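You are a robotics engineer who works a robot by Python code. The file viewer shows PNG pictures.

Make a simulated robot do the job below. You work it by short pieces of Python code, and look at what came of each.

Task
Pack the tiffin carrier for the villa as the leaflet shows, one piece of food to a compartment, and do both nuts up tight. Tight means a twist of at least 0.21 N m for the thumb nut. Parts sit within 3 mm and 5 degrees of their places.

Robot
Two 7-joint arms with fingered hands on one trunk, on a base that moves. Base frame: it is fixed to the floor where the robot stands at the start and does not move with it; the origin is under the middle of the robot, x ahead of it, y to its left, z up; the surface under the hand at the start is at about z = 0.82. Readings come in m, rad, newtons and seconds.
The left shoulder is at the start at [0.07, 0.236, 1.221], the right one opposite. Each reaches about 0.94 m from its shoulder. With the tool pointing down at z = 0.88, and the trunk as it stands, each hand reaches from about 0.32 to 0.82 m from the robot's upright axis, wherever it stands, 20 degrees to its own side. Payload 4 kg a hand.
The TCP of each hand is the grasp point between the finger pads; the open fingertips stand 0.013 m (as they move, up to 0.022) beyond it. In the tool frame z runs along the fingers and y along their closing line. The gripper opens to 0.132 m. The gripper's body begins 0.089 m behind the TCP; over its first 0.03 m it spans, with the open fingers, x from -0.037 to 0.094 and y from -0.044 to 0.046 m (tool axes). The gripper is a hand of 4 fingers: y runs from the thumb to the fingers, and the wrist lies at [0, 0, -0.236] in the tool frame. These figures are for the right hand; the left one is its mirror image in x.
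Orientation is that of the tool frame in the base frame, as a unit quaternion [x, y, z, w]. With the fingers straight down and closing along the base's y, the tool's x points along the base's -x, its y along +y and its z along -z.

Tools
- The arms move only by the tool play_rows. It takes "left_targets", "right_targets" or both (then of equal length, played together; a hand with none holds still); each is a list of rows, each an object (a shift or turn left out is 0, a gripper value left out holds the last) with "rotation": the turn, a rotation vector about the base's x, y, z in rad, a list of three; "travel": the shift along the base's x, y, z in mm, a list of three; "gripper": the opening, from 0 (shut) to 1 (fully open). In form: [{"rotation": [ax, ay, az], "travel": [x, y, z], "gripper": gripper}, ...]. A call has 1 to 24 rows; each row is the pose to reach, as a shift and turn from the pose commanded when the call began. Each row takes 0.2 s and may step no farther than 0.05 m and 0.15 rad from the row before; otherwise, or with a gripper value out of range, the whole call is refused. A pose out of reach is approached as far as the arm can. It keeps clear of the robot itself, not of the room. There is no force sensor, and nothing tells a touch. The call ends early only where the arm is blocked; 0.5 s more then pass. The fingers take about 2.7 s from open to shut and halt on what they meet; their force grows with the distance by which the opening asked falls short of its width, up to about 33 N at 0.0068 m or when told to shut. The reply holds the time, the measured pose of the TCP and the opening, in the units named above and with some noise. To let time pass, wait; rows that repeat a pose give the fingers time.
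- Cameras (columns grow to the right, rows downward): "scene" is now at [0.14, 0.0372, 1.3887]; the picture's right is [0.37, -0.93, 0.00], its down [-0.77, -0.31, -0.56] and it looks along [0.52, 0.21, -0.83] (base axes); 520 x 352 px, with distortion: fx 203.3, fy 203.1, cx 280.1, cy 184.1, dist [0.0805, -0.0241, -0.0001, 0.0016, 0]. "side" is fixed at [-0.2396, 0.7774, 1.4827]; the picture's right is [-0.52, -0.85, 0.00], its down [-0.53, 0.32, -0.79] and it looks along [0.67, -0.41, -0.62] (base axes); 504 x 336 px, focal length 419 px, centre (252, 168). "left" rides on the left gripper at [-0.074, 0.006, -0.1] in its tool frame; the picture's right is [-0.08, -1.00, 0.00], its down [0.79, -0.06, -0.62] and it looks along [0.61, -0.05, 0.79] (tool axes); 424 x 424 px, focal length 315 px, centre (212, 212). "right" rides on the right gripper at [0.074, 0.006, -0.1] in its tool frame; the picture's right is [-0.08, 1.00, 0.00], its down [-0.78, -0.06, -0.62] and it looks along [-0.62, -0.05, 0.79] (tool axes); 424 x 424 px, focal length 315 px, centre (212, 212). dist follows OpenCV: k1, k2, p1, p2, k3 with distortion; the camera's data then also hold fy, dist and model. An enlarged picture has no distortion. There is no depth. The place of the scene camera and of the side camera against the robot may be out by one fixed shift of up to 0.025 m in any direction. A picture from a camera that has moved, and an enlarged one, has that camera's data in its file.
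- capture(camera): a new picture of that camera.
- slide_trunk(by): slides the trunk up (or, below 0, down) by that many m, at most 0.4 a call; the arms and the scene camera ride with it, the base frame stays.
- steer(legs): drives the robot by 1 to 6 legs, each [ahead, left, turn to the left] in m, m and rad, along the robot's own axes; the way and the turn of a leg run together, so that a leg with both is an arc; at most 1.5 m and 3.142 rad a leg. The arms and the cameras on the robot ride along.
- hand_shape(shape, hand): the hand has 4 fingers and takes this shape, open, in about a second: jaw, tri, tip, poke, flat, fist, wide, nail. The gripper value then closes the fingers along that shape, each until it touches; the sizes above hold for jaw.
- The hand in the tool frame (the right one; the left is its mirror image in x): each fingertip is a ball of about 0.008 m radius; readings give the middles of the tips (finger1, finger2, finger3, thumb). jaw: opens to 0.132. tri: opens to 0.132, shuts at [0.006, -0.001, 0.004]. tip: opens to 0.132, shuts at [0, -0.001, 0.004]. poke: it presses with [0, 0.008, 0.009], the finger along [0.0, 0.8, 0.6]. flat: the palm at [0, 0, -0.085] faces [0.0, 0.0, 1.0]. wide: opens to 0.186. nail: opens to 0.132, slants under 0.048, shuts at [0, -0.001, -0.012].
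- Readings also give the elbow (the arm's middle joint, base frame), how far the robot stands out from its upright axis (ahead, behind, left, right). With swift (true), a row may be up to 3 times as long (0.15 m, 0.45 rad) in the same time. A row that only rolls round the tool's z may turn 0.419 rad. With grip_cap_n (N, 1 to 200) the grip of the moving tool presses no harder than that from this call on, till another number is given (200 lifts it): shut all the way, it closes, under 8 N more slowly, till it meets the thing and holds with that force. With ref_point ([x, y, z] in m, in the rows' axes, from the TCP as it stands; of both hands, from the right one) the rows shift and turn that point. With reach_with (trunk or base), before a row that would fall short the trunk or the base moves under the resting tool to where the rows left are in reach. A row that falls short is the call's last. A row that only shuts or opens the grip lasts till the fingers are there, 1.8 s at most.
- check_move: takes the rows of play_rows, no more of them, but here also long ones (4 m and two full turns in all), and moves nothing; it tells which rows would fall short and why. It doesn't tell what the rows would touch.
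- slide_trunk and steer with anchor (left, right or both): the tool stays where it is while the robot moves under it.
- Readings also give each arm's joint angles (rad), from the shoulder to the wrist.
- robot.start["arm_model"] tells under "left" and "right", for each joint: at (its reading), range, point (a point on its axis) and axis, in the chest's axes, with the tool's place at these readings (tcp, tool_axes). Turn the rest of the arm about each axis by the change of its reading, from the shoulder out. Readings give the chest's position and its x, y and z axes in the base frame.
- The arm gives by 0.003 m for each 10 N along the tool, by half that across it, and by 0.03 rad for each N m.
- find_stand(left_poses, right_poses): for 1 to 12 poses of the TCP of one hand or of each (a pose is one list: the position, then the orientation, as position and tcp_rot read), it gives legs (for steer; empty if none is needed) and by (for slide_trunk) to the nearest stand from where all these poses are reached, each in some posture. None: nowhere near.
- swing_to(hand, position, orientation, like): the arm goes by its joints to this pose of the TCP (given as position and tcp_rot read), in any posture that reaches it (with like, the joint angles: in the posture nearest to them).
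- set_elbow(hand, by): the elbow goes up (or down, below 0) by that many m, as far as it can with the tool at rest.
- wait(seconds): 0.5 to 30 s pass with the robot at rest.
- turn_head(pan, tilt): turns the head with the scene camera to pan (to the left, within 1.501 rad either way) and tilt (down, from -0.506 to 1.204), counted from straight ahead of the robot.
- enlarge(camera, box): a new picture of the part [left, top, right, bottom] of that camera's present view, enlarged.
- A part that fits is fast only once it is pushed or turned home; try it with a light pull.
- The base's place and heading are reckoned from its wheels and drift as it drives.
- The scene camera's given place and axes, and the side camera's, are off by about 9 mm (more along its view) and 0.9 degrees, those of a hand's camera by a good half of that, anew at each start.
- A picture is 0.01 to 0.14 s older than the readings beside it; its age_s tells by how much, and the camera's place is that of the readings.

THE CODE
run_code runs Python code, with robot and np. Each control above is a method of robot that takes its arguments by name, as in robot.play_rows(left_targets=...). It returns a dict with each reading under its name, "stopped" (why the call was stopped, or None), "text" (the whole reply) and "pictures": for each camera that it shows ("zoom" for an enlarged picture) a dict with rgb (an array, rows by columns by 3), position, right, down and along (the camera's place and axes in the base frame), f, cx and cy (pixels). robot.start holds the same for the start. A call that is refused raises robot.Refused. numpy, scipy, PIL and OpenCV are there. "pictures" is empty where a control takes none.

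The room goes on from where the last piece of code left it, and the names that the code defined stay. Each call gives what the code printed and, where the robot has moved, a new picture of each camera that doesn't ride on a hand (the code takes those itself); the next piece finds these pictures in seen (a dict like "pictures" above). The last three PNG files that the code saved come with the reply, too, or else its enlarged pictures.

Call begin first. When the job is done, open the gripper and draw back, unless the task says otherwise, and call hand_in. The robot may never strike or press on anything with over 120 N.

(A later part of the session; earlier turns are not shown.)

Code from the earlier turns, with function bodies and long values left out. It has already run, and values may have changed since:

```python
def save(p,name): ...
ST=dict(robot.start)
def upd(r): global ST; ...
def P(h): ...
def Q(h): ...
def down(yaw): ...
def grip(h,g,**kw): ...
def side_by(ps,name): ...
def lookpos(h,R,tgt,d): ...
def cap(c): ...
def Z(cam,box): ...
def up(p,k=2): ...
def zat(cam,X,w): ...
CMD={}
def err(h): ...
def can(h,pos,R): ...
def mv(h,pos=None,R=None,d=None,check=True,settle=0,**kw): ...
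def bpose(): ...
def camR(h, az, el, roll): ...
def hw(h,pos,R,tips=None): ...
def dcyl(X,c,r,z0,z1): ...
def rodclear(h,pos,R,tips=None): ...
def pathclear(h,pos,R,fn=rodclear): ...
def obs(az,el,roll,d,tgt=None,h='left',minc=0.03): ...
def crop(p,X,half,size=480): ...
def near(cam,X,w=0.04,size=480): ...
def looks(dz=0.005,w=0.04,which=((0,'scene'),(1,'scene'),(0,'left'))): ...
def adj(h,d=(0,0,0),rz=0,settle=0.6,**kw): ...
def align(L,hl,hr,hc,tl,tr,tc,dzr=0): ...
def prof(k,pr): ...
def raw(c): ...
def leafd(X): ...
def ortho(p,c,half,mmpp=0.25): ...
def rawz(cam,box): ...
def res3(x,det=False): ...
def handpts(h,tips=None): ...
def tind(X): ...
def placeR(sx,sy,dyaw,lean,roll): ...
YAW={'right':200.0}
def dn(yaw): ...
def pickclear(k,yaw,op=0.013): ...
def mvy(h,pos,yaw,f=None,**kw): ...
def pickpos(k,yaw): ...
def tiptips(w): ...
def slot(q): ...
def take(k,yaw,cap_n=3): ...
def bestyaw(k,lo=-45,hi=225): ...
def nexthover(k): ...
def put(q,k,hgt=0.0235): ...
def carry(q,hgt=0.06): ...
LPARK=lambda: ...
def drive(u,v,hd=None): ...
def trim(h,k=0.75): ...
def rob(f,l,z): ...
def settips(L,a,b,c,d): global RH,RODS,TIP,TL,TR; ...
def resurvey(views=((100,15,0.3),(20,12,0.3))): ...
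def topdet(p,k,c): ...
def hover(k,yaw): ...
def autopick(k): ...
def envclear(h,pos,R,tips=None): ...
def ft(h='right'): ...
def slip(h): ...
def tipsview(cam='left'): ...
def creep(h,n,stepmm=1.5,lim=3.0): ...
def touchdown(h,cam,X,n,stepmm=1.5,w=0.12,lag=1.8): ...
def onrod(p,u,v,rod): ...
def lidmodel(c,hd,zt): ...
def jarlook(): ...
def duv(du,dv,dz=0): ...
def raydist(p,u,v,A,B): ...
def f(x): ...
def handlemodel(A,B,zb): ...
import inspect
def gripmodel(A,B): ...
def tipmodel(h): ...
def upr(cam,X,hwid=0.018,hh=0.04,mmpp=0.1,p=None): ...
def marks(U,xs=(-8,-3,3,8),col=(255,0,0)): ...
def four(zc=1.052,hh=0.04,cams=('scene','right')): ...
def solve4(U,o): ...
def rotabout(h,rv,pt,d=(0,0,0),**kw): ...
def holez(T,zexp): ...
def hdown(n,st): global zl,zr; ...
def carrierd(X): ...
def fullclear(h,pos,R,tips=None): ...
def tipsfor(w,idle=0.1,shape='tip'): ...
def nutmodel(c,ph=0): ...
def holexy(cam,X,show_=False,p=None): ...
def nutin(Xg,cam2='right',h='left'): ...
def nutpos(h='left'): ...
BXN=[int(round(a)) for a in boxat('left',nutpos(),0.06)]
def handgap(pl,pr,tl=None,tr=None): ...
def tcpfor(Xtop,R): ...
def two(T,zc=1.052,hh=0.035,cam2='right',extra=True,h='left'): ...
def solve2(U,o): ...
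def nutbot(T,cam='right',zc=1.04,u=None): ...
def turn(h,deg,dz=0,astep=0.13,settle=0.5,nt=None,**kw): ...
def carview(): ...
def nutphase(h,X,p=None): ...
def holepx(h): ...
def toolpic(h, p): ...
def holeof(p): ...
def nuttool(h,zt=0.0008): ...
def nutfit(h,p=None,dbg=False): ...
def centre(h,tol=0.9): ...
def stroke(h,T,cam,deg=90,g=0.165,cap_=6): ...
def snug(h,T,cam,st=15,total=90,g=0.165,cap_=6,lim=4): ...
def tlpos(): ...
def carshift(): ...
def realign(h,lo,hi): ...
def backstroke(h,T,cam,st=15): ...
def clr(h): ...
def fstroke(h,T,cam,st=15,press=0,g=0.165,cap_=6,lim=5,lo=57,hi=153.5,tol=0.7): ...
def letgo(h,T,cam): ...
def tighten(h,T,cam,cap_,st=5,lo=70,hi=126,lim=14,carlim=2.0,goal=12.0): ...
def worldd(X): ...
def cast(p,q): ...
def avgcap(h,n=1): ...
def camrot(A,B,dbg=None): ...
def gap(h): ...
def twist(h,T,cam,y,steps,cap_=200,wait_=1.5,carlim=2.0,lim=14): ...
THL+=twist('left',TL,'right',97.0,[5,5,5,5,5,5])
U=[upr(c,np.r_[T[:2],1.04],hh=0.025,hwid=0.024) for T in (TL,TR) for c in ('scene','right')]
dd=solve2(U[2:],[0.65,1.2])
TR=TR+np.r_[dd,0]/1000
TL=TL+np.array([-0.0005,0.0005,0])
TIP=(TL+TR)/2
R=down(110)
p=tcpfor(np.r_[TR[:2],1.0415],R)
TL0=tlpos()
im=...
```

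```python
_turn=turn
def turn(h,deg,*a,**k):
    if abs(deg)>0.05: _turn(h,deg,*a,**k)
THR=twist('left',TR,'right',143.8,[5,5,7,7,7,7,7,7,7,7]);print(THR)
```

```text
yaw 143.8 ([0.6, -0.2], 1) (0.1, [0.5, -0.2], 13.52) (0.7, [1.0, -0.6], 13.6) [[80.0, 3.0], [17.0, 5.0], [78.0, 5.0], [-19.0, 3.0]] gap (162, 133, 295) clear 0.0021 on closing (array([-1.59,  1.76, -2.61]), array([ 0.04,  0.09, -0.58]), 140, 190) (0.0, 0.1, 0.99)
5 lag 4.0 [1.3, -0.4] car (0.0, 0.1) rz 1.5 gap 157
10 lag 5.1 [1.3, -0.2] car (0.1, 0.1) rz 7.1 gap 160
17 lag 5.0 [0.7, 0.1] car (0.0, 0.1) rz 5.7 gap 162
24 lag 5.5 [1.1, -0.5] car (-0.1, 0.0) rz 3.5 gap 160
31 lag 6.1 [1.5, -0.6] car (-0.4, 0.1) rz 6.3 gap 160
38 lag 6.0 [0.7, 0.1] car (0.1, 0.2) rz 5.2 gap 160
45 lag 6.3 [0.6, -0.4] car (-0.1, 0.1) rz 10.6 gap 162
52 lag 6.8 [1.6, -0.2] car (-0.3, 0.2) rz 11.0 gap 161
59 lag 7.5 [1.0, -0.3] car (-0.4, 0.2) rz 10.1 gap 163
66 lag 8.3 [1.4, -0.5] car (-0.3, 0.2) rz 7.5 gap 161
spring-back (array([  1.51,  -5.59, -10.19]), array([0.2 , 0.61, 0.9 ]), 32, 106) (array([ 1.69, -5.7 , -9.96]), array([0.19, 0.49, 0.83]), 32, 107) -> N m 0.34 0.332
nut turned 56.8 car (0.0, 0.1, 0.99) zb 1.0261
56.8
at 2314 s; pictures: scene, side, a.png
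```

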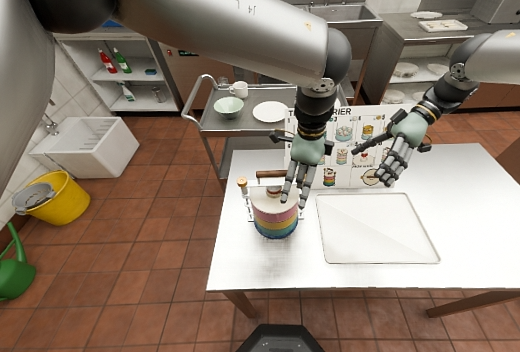

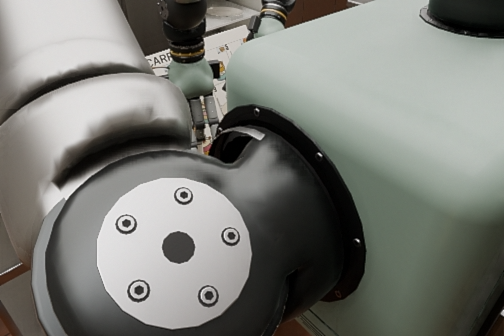

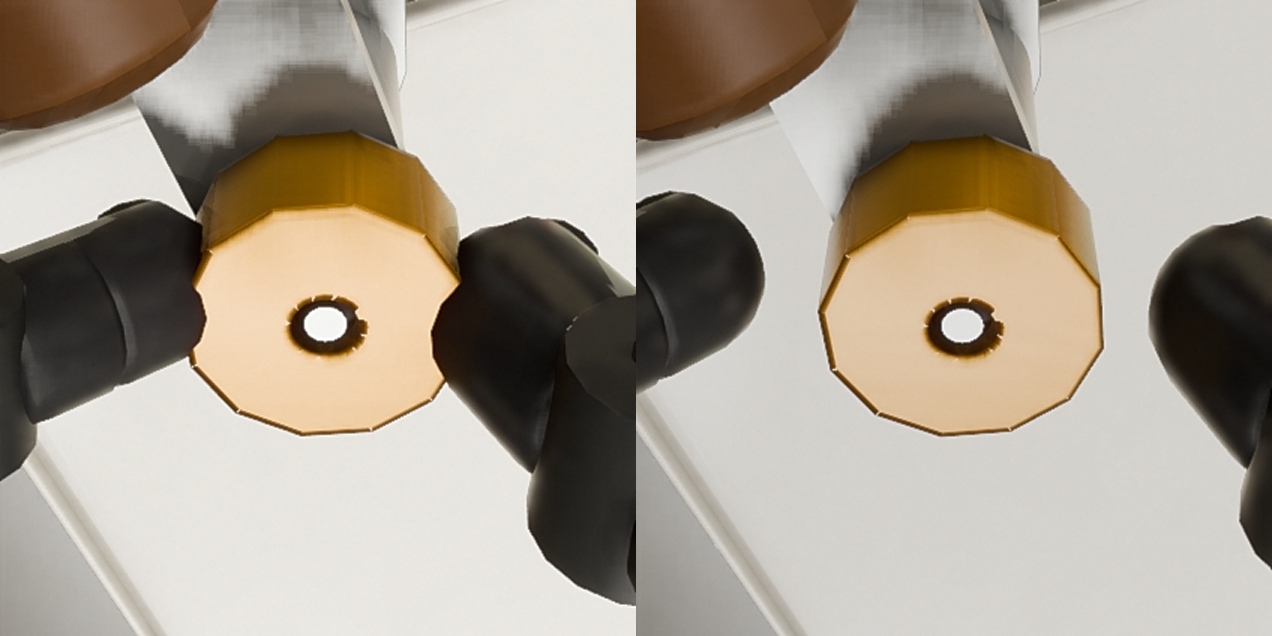

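```python
THR+=twist('left',TR,'right',130.0,[4,4,3,3]);print(THR)
```

```text
yaw 130.0 ([0.6, -0.4], 1) (-12.4, [0.6, -0.4], 13.45) (-12.2, [0.8, -0.1], 13.53) [[84.0, 1.0], [17.0, 5.0], [82.0, 2.0], [-19.0, 3.0]] gap (158, 133, 291) clear 0.0022 on closing (array([-0.99,  1.96, -1.6 ]), array([ 0.52,  0.32, -0.74]), 114, 170) (-0.1, 0.1, 0.99)
4 lag 3.5 [1.2, 0.1] car (-0.1, 0.2) rz -0.0 gap 156
8 lag 5.8 [1.5, 0.1] car (-0.1, 0.2) rz 4.5 gap 156
11 lag 6.0 [0.4, 0.2] car (0.0, 0.2) rz 8.5 gap 155
14 lag 6.4 [1.0, -0.1] car (0.0, 0.2) rz 7.0 gap 156
spring-back (array([ 0.82, -1.07, -9.53]), array([0.97, 0.11, 0.16]), 78, 149) (array([ 0.85, -0.91, -9.56]), array([0.99, 0.11, 0.26]), 85, 146) -> N m 0.318 0.319
nut turned 6.6 car (-0.1, 0.2, 0.98) zb 1.026
63.4
at 2324 s; pictures: scene, side, a.png
```

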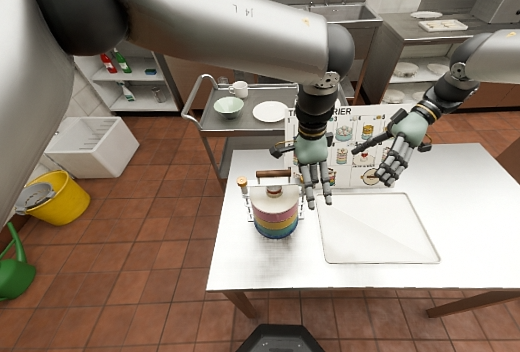

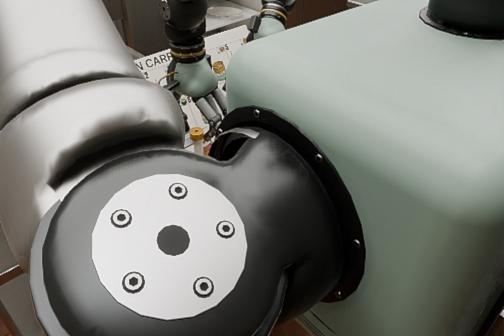

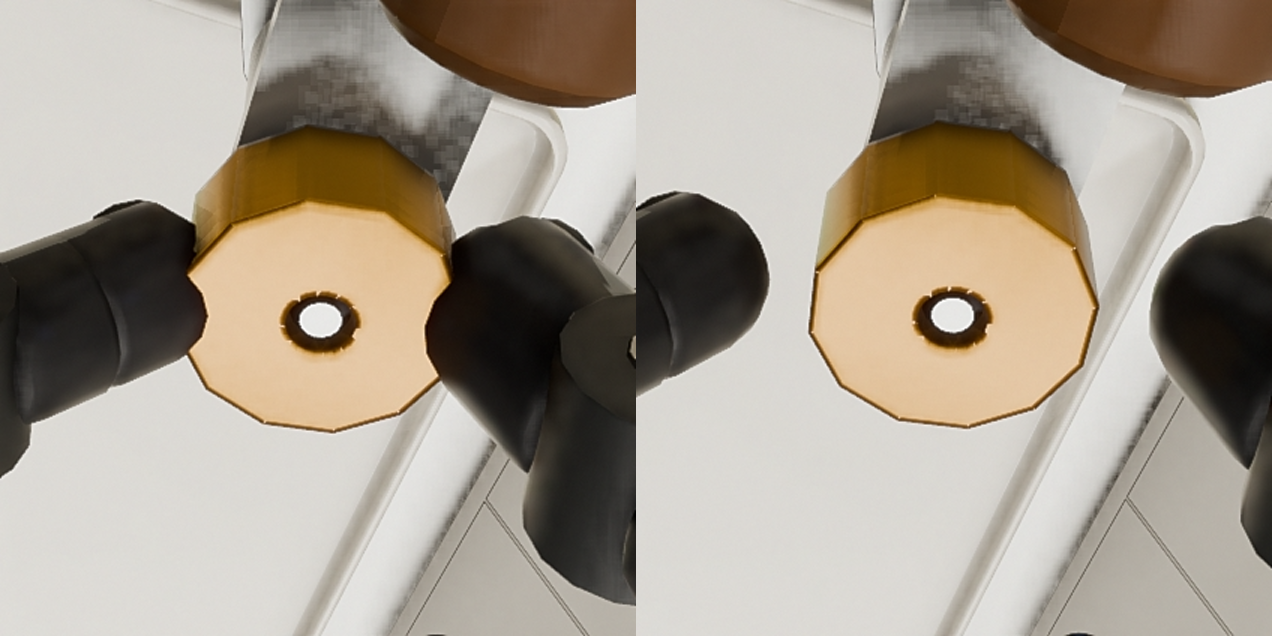

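```python
print(grip('left',0.33))
p=CMD['left'][0]+[0,0,0.085];print(pathclear('left',p,CMD['left'][1],fullclear));mv('left',p,step=0.02,settle=0.5);print(trim('left',0.6))
R=down(118);p=tcpfor(np.r_[TL[:2],1.12],R);print(pathclear('left',p,R,fullclear));mvy('left',p,118,step=0.025,settle=0.5);print(err('left'))
p=tcpfor(np.r_[TL[:2],1.058],R);print(pathclear('left',p,R,fullclear));mv('left',p,step=0.015,settle=0.6);print(trim('left',0.5))
p=tcpfor(np.r_[TL[:2],1.041],R);print(pathclear('left',p,R,fullclear));mv('left',p,step=0.008,settle=0.6);print(err('left'),P('left'),nutfit('left'))
WATCH=TR.copy();TL0=tlpos();grip('left',0.28)
side_by([marks(upr('right',np.r_[TL[:2],1.04],hh=0.03,hwid=0.045),(0,)),up(Z('left',BXN),1.5),TL0],'a.png')
```

```text
0.0427
0.012952877812287922
[ 0.  -0.6  0.7]
0.04447825984644624
(array([ 1.1, -0.3, -1. ]), array([-0.7,  2.7, -1.8]))
0.02466776511277953
[-2.2  0.5  0. ]
0.012605408937066246
(array([-0.4, -0. , -0.1]), array([-0.7,  2.7, -1.8])) [0.3674 0.6743 1.0417] (14.0, [0.6, -1.0], 13.44)
at 2334 s; pictures: scene, side, a.png
```

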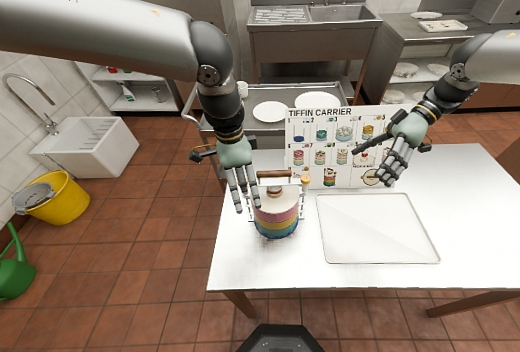

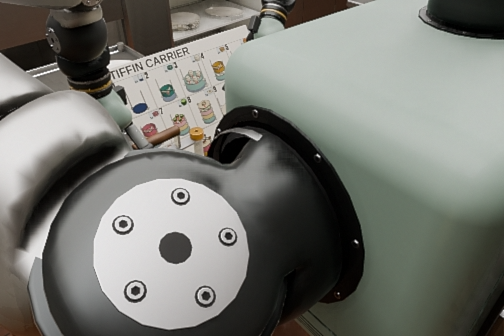

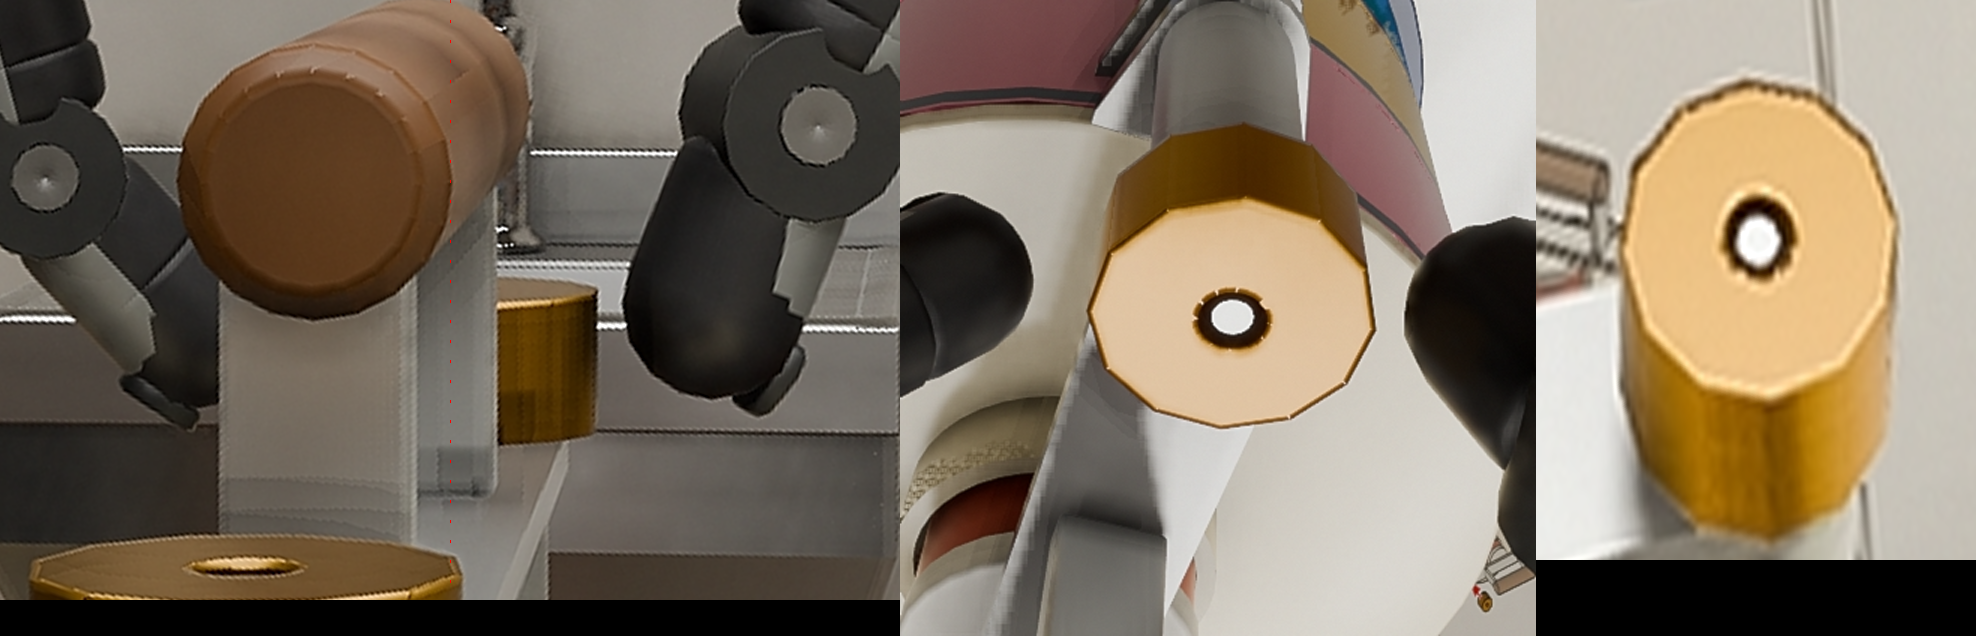

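```python
adj('left',(0,0,-0.7),check=False)
_nb=nutbot
def nutbot(*a,**k):
    try: return _nb(*a,**k)
    except Exception: return 0
THL+=twist('left',TL,'right',117.0,[4,3,3,3]);print(THL)
```

```text
yaw 117.0 ([-0.2, -0.1], 1) (14.6, [-0.2, -0.1], 13.46) (14.7, [-0.1, -0.4], 13.5) [[78.0, 4.0], [17.0, 5.0], [78.0, 4.0], [-19.0, 3.0]] gap (157, 135, 292) clear 0.0023 on closing (array([-0.69,  1.76,  3.  ]), array([ 0.24,  0.08, -0.47]), 105, 209) (0.0, -0.1, 0.98)
4 lag 3.4 [0.4, -0.1] car (0.1, -0.1) rz 7.2 gap 156
7 lag 5.8 [0.2, -0.2] car (-0.1, -0.1) rz 18.0 gap 160
10 lag 8.3 [0.7, -0.3] car (0.5, -0.4) rz 21.5 gap 162
13 lag 10.5 [-0.3, -0.6] car (0.5, -0.4) rz 26.6 gap 165
spring-back (array([  2.21,  -0.78, -25.72]), array([ 0.23, -0.6 ,  0.87]), 66, 165) (array([  2.12,  -0.72, -25.68]), array([ 0.23, -0.59,  0.87]), 73, 167) -> N m 0.857 0.856
nut turned 0.7 car (0.4, -0.5, 0.99) zb 0
123.2
at 2345 s; pictures: scene, side, a.png
```

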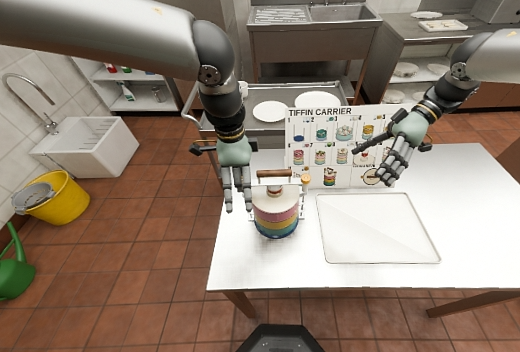

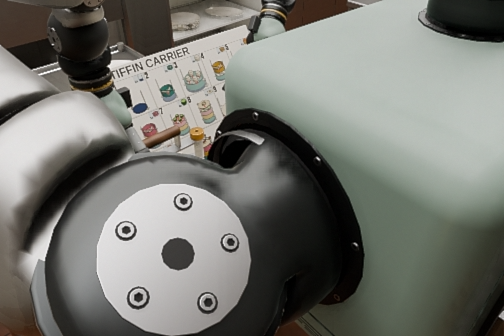

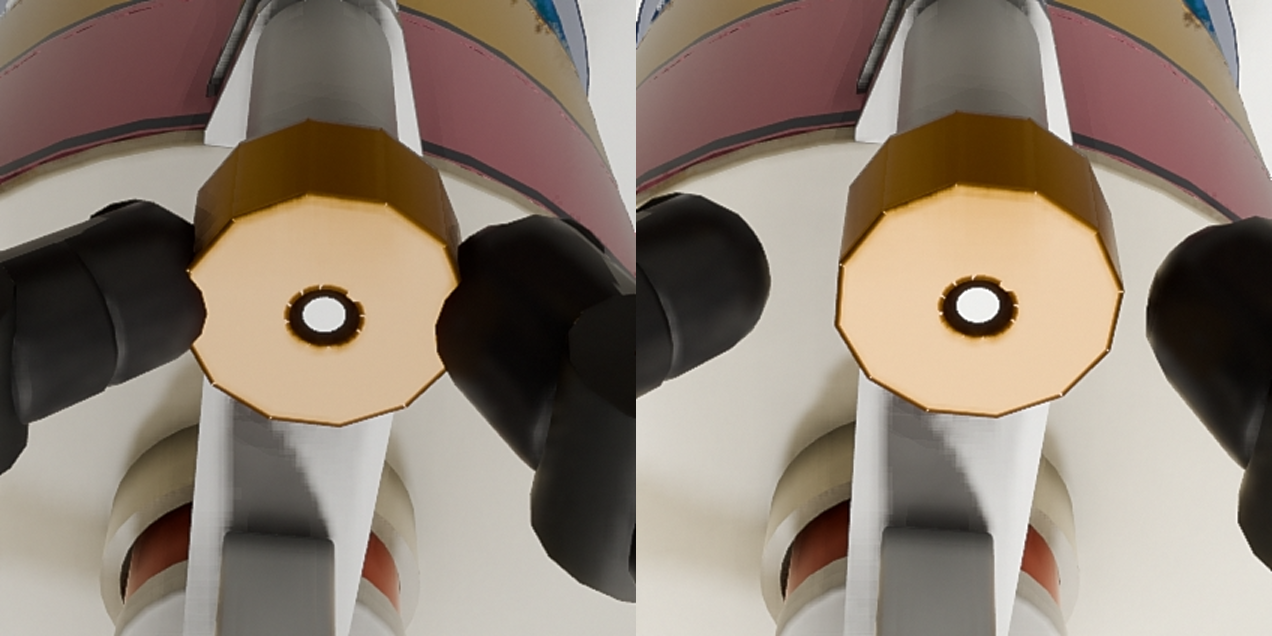

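```python
print(grip('left',0.33))
p=CMD['left'][0]+[0,0,0.085];print(pathclear('left',p,CMD['left'][1],fullclear));mv('left',p,step=0.02,settle=0.5);print(trim('left',0.6))
R=down(123);p=tcpfor(np.r_[TR[:2],1.12],R);print(pathclear('left',p,R,fullclear));mvy('left',p,123,step=0.025,settle=0.5);print(err('left'))
p=tcpfor(np.r_[TR[:2],1.058],R);print(pathclear('left',p,R,fullclear));mv('left',p,step=0.015,settle=0.6);print(trim('left',0.5))
p=tcpfor(np.r_[TR[:2],1.040],R);print(pathclear('left',p,R,fullclear));mv('left',p,step=0.008,settle=0.6);print(err('left'),P('left'),nutfit('left'))
WATCH=TL.copy();TL0=tlpos();grip('left',0.28);print(centre('left',0.7))
side_by([marks(upr('right',np.r_[TR[:2],1.04],hh=0.03,hwid=0.045),(0,)),up(Z('left',BXN),1.5),TL0],'a.png')
```

```text
0.0426
0.013788412503144259
[ 0.8 -0.2  0. ]
0.044980960504031366
(array([ 0.2, -2.7,  2.4]), array([1.1, 6.2, 0.5]))
0.02495225700129939
[-0.8 -1.4  1.6]
0.012009839065214148
(array([-1. , -0.7, -0.3]), array([0.2, 4.5, 0.5])) [0.4078 0.5033 1.0405] (-12.7, [1.2, 1.4], 13.6)
([-0.2, 0.7], 2)
at 2358 s; pictures: scene, side, a.png
```

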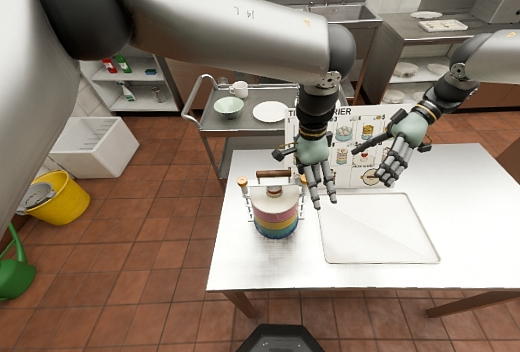

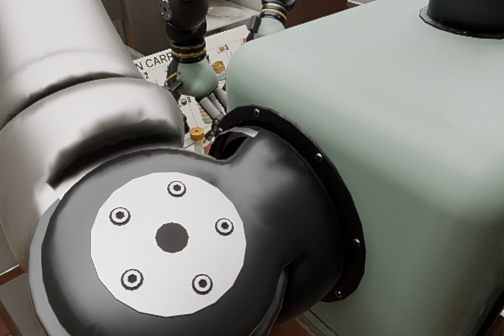

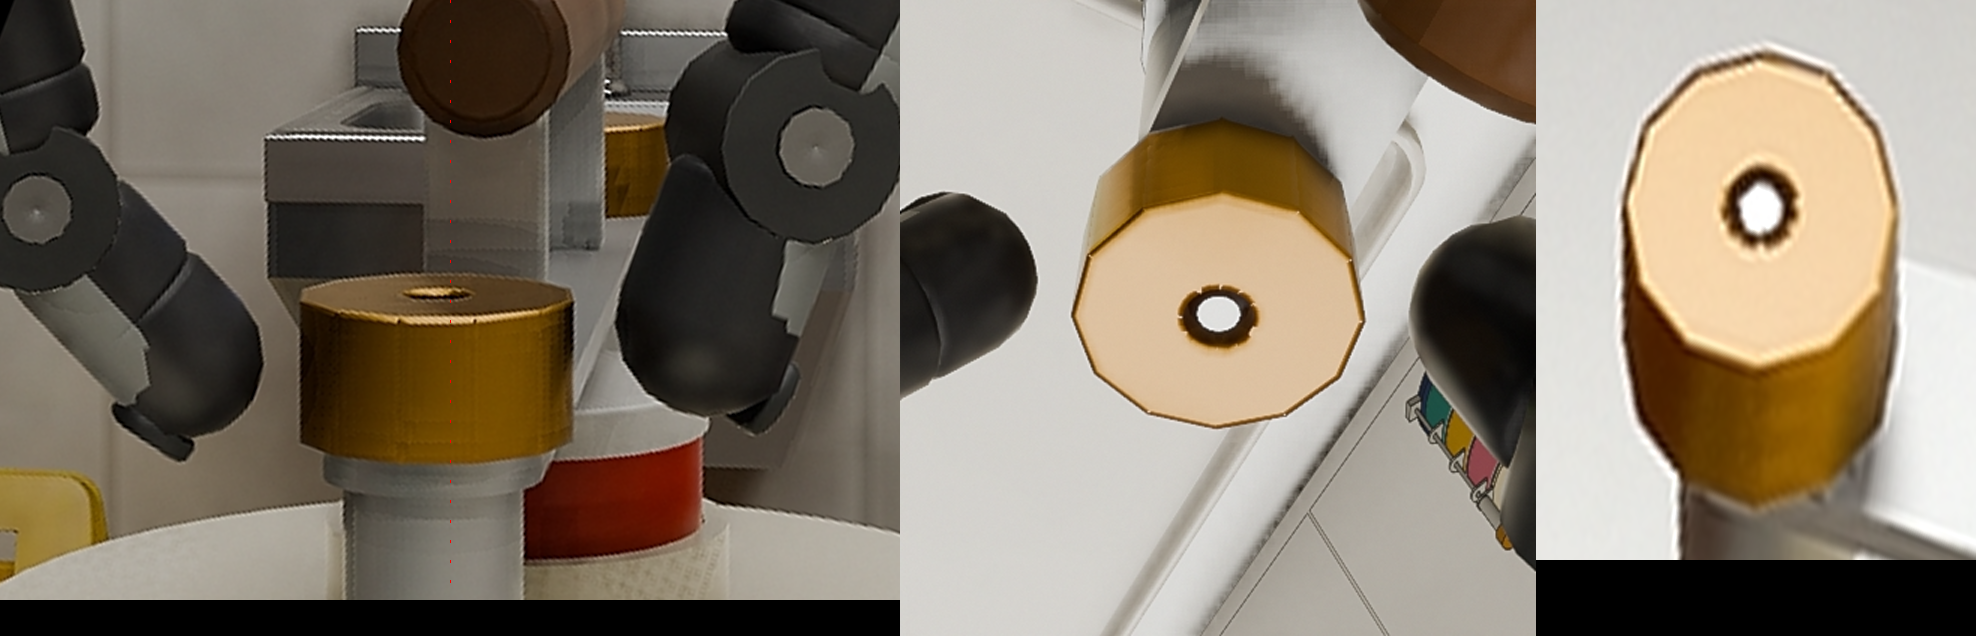

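```python
src=inspect.getsource(twist).replace("if tot>lim or","if err(h)[1][2]>13 or tot>lim or");exec(src)
THR+=twist('left',TR,'right',123.0,[3]+[2]*12,lim=8.0);print(THR)
```

```text
yaw 123.0 ([-0.5, -0.2], 1) (-12.6, [-0.5, -0.2], 13.51) (-12.4, [1.3, -0.4], 13.75) [[79.0, 3.0], [17.0, 3.0], [85.0, 2.0], [-18.0, 3.0]] gap (164, 131, 295) clear 0.0017 on closing (array([-0.47,  2.12, -1.74]), array([ 0.29,  0.13, -0.49]), 93, 160) (0.0, -0.1, 0.99)
3 lag 2.5 [1.0, -0.2] car (0.0, -0.2) rz 2.7 gap 162
5 lag 4.1 [0.5, -0.3] car (0.0, -0.1) rz 7.1 gap 162
7 lag 5.7 [0.7, -0.1] car (0.1, 0.0) rz 9.8 gap 162
9 lag 7.0 [1.4, -0.4] car (0.0, -0.1) rz 8.6 gap 162
11 lag 8.0 [1.1, -0.2] car (0.2, 0.1) rz 11.9 gap 162
13 lag 8.9 [1.5, -0.4] car (0.1, 0.2) rz 10.8 gap 163
spring-back (array([  1.26,  -1.34, -12.52]), array([0.56, 0.71, 0.22]), 70, 125) (array([  1.21,  -1.05, -12.46]), array([0.59, 0.73, 0.32]), 65, 128) -> N m 0.417 0.415
nut turned 2.9 car (0.1, 0.4, 0.98) zb 1.02653
66.3
at 2368 s; pictures: scene, side, a.png
```

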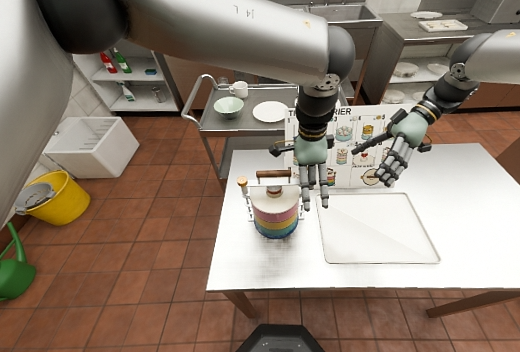

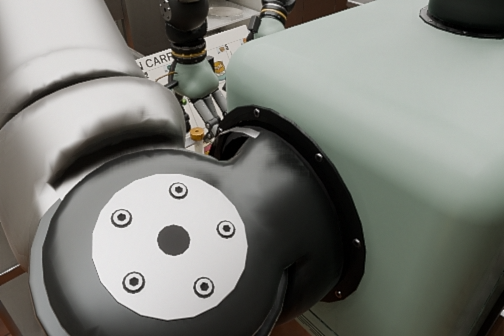

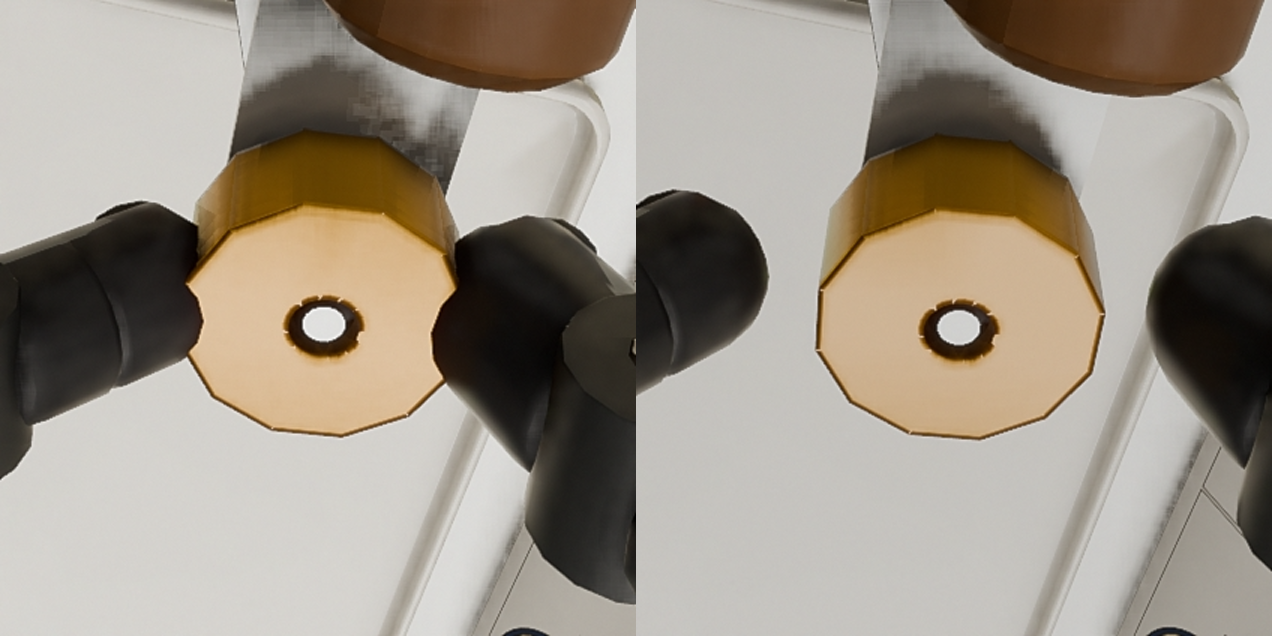

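```python
print(grip('left',0.33))
p=CMD['left'][0]+[0,0,0.12];print(pathclear('left',p,CMD['left'][1],fullclear));mv('left',p,step=0.02,settle=0.5)
p=LPARK();print(p,pathclear('left',p,down(60),fullclear));mvy('left',p,60,step=0.03)
upd(robot.hand_shape(shape='jaw',hand='left'));print(grip('left',1.0))
C0=np.r_[TIP[:2],0.94]
a=(75,15,45,.40);R=camR('right',*a[:3]);p=lookpos('right',R,C0,a[3]);X_,r_=hw('right',p,R);print(pathclear('right',p,R,fullclear),(X_[:,2]-r_).min());mv('right',p,R,settle=0.6)
for a in [(-70,20,-45,.42),(-60,15,-70,.40)]:
    R=camR('left',*a[:3]);p=lookpos('left',R,C0,a[3]);X_,r_=hw('left',p,R);pc=pathclear('left',p,R,fullclear);t=can('left',p,R)[:30];print(p,pc,(X_[:,2]-r_).min(),t)
    if pc>0.04 and t.startswith('every'): mv('left',p,R,settle=0.6)
V=[upr(c,C0+[0,0,0.005],hwid=0.125,hh=0.145,mmpp=0.35) for c in ('left','right')]
side_by(V,'a.png');save(up(zat('scene',C0,0.42),2),'b.png')
```

```text
0.0416
0.01137668187250641
[0.3285 0.8338 1.19  ] 0.08402274446648508
0.1311
0.11429067291685813 0.9487708614681433
[0.2498 0.8309 1.0394] 0.15834318261078711 0.9799725483320781 every row is in reach
left fin
[0.2172 0.7935 1.0105] 0.15522476181435987 0.9322986797575172 every row is in reach
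left fin
at 2385 s; pictures: scene, side, a.png, b.png
```

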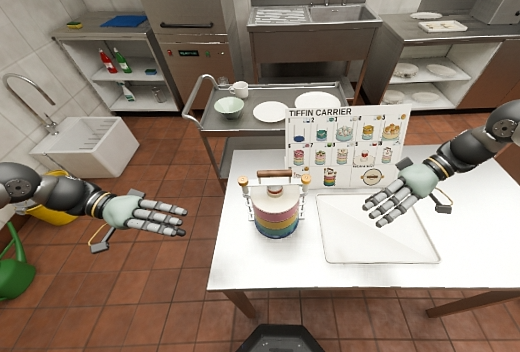

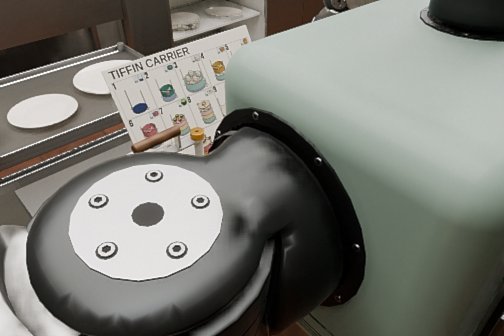

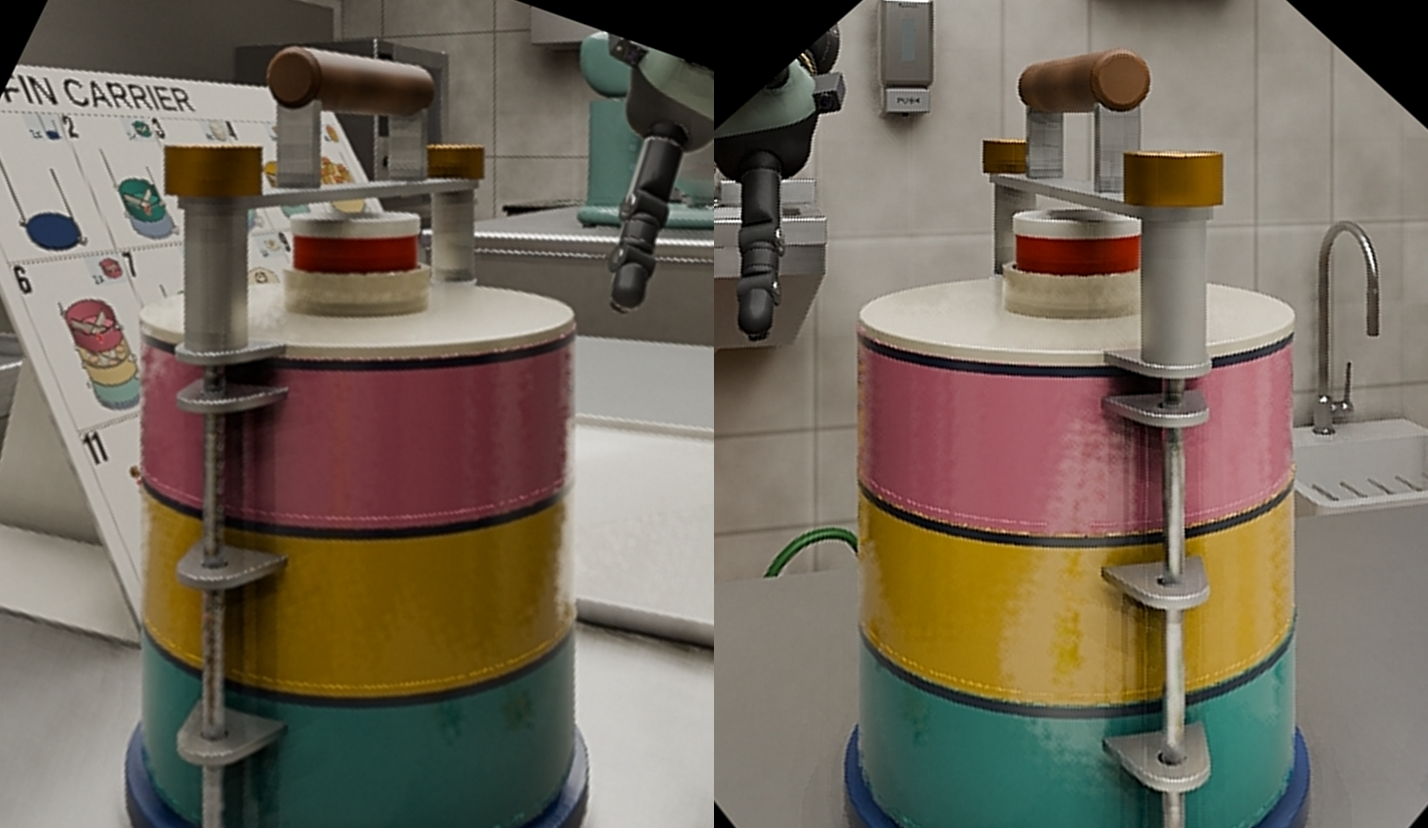

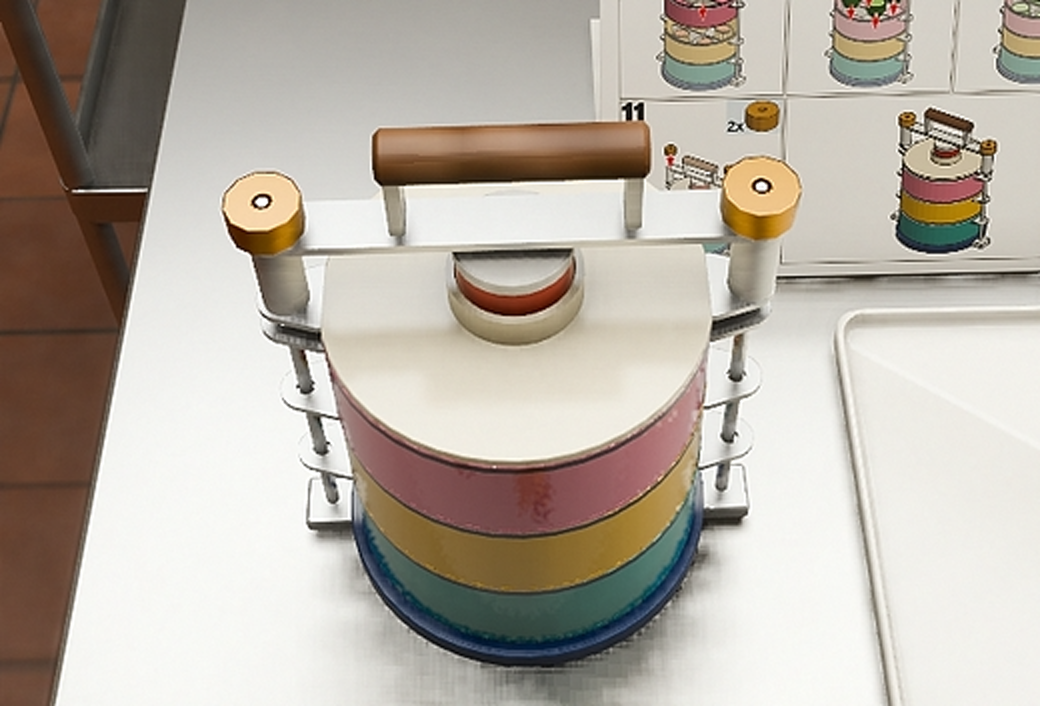

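```python
for h,p,R in (('left',rob(0.40,0.33,1.18),down(40)),('right',rob(0.40,-0.33,1.18),down(70))):
    mv(h,d=[0,0,0.10])
    pc=pathclear(h,p,R,fullclear);t=can(h,p,R)[:40];print(h,p,round(pc,3),t)
    if pc>0.05 and t.startswith('every'): mv(h,p,R,settle=0.5)
upd(robot.wait(seconds=3))
for h in ('left','right'): print(h,P(h),ST[h+'_grip_width'],round(fullclear(h,P(h),Q(h)),3))
save(up(cap('scene'),2),'a.png');print(carshift())
```

```text
left [0.2201 0.877  1.18  ] 0.177 every row is in reach
left fingertips at
right [0.3259 0.2255 1.18  ] 0.175 every row is in reach
right fingertips a
left [0.2216 0.8764 1.1778] 0.1316 0.211
right [0.3269 0.2249 1.1801] 0.1318 0.293
(0.0, 0.2, 0.98)
at 2399 s; pictures: scene, side, a.png
```

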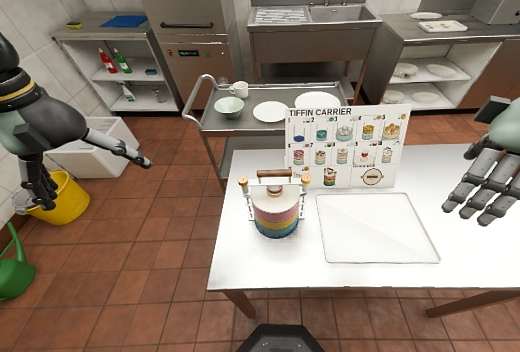

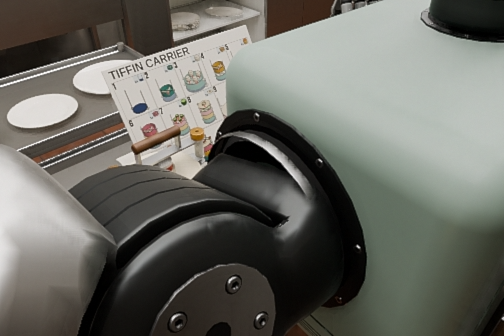

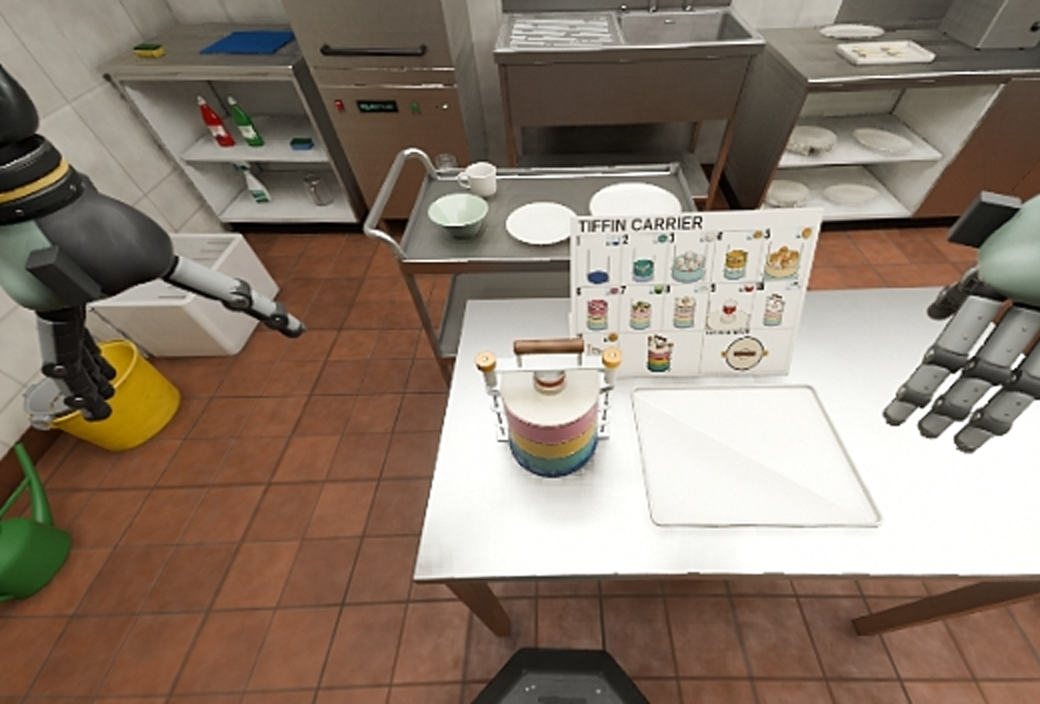

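Request:
hand_in()

```text
Handed in.
```

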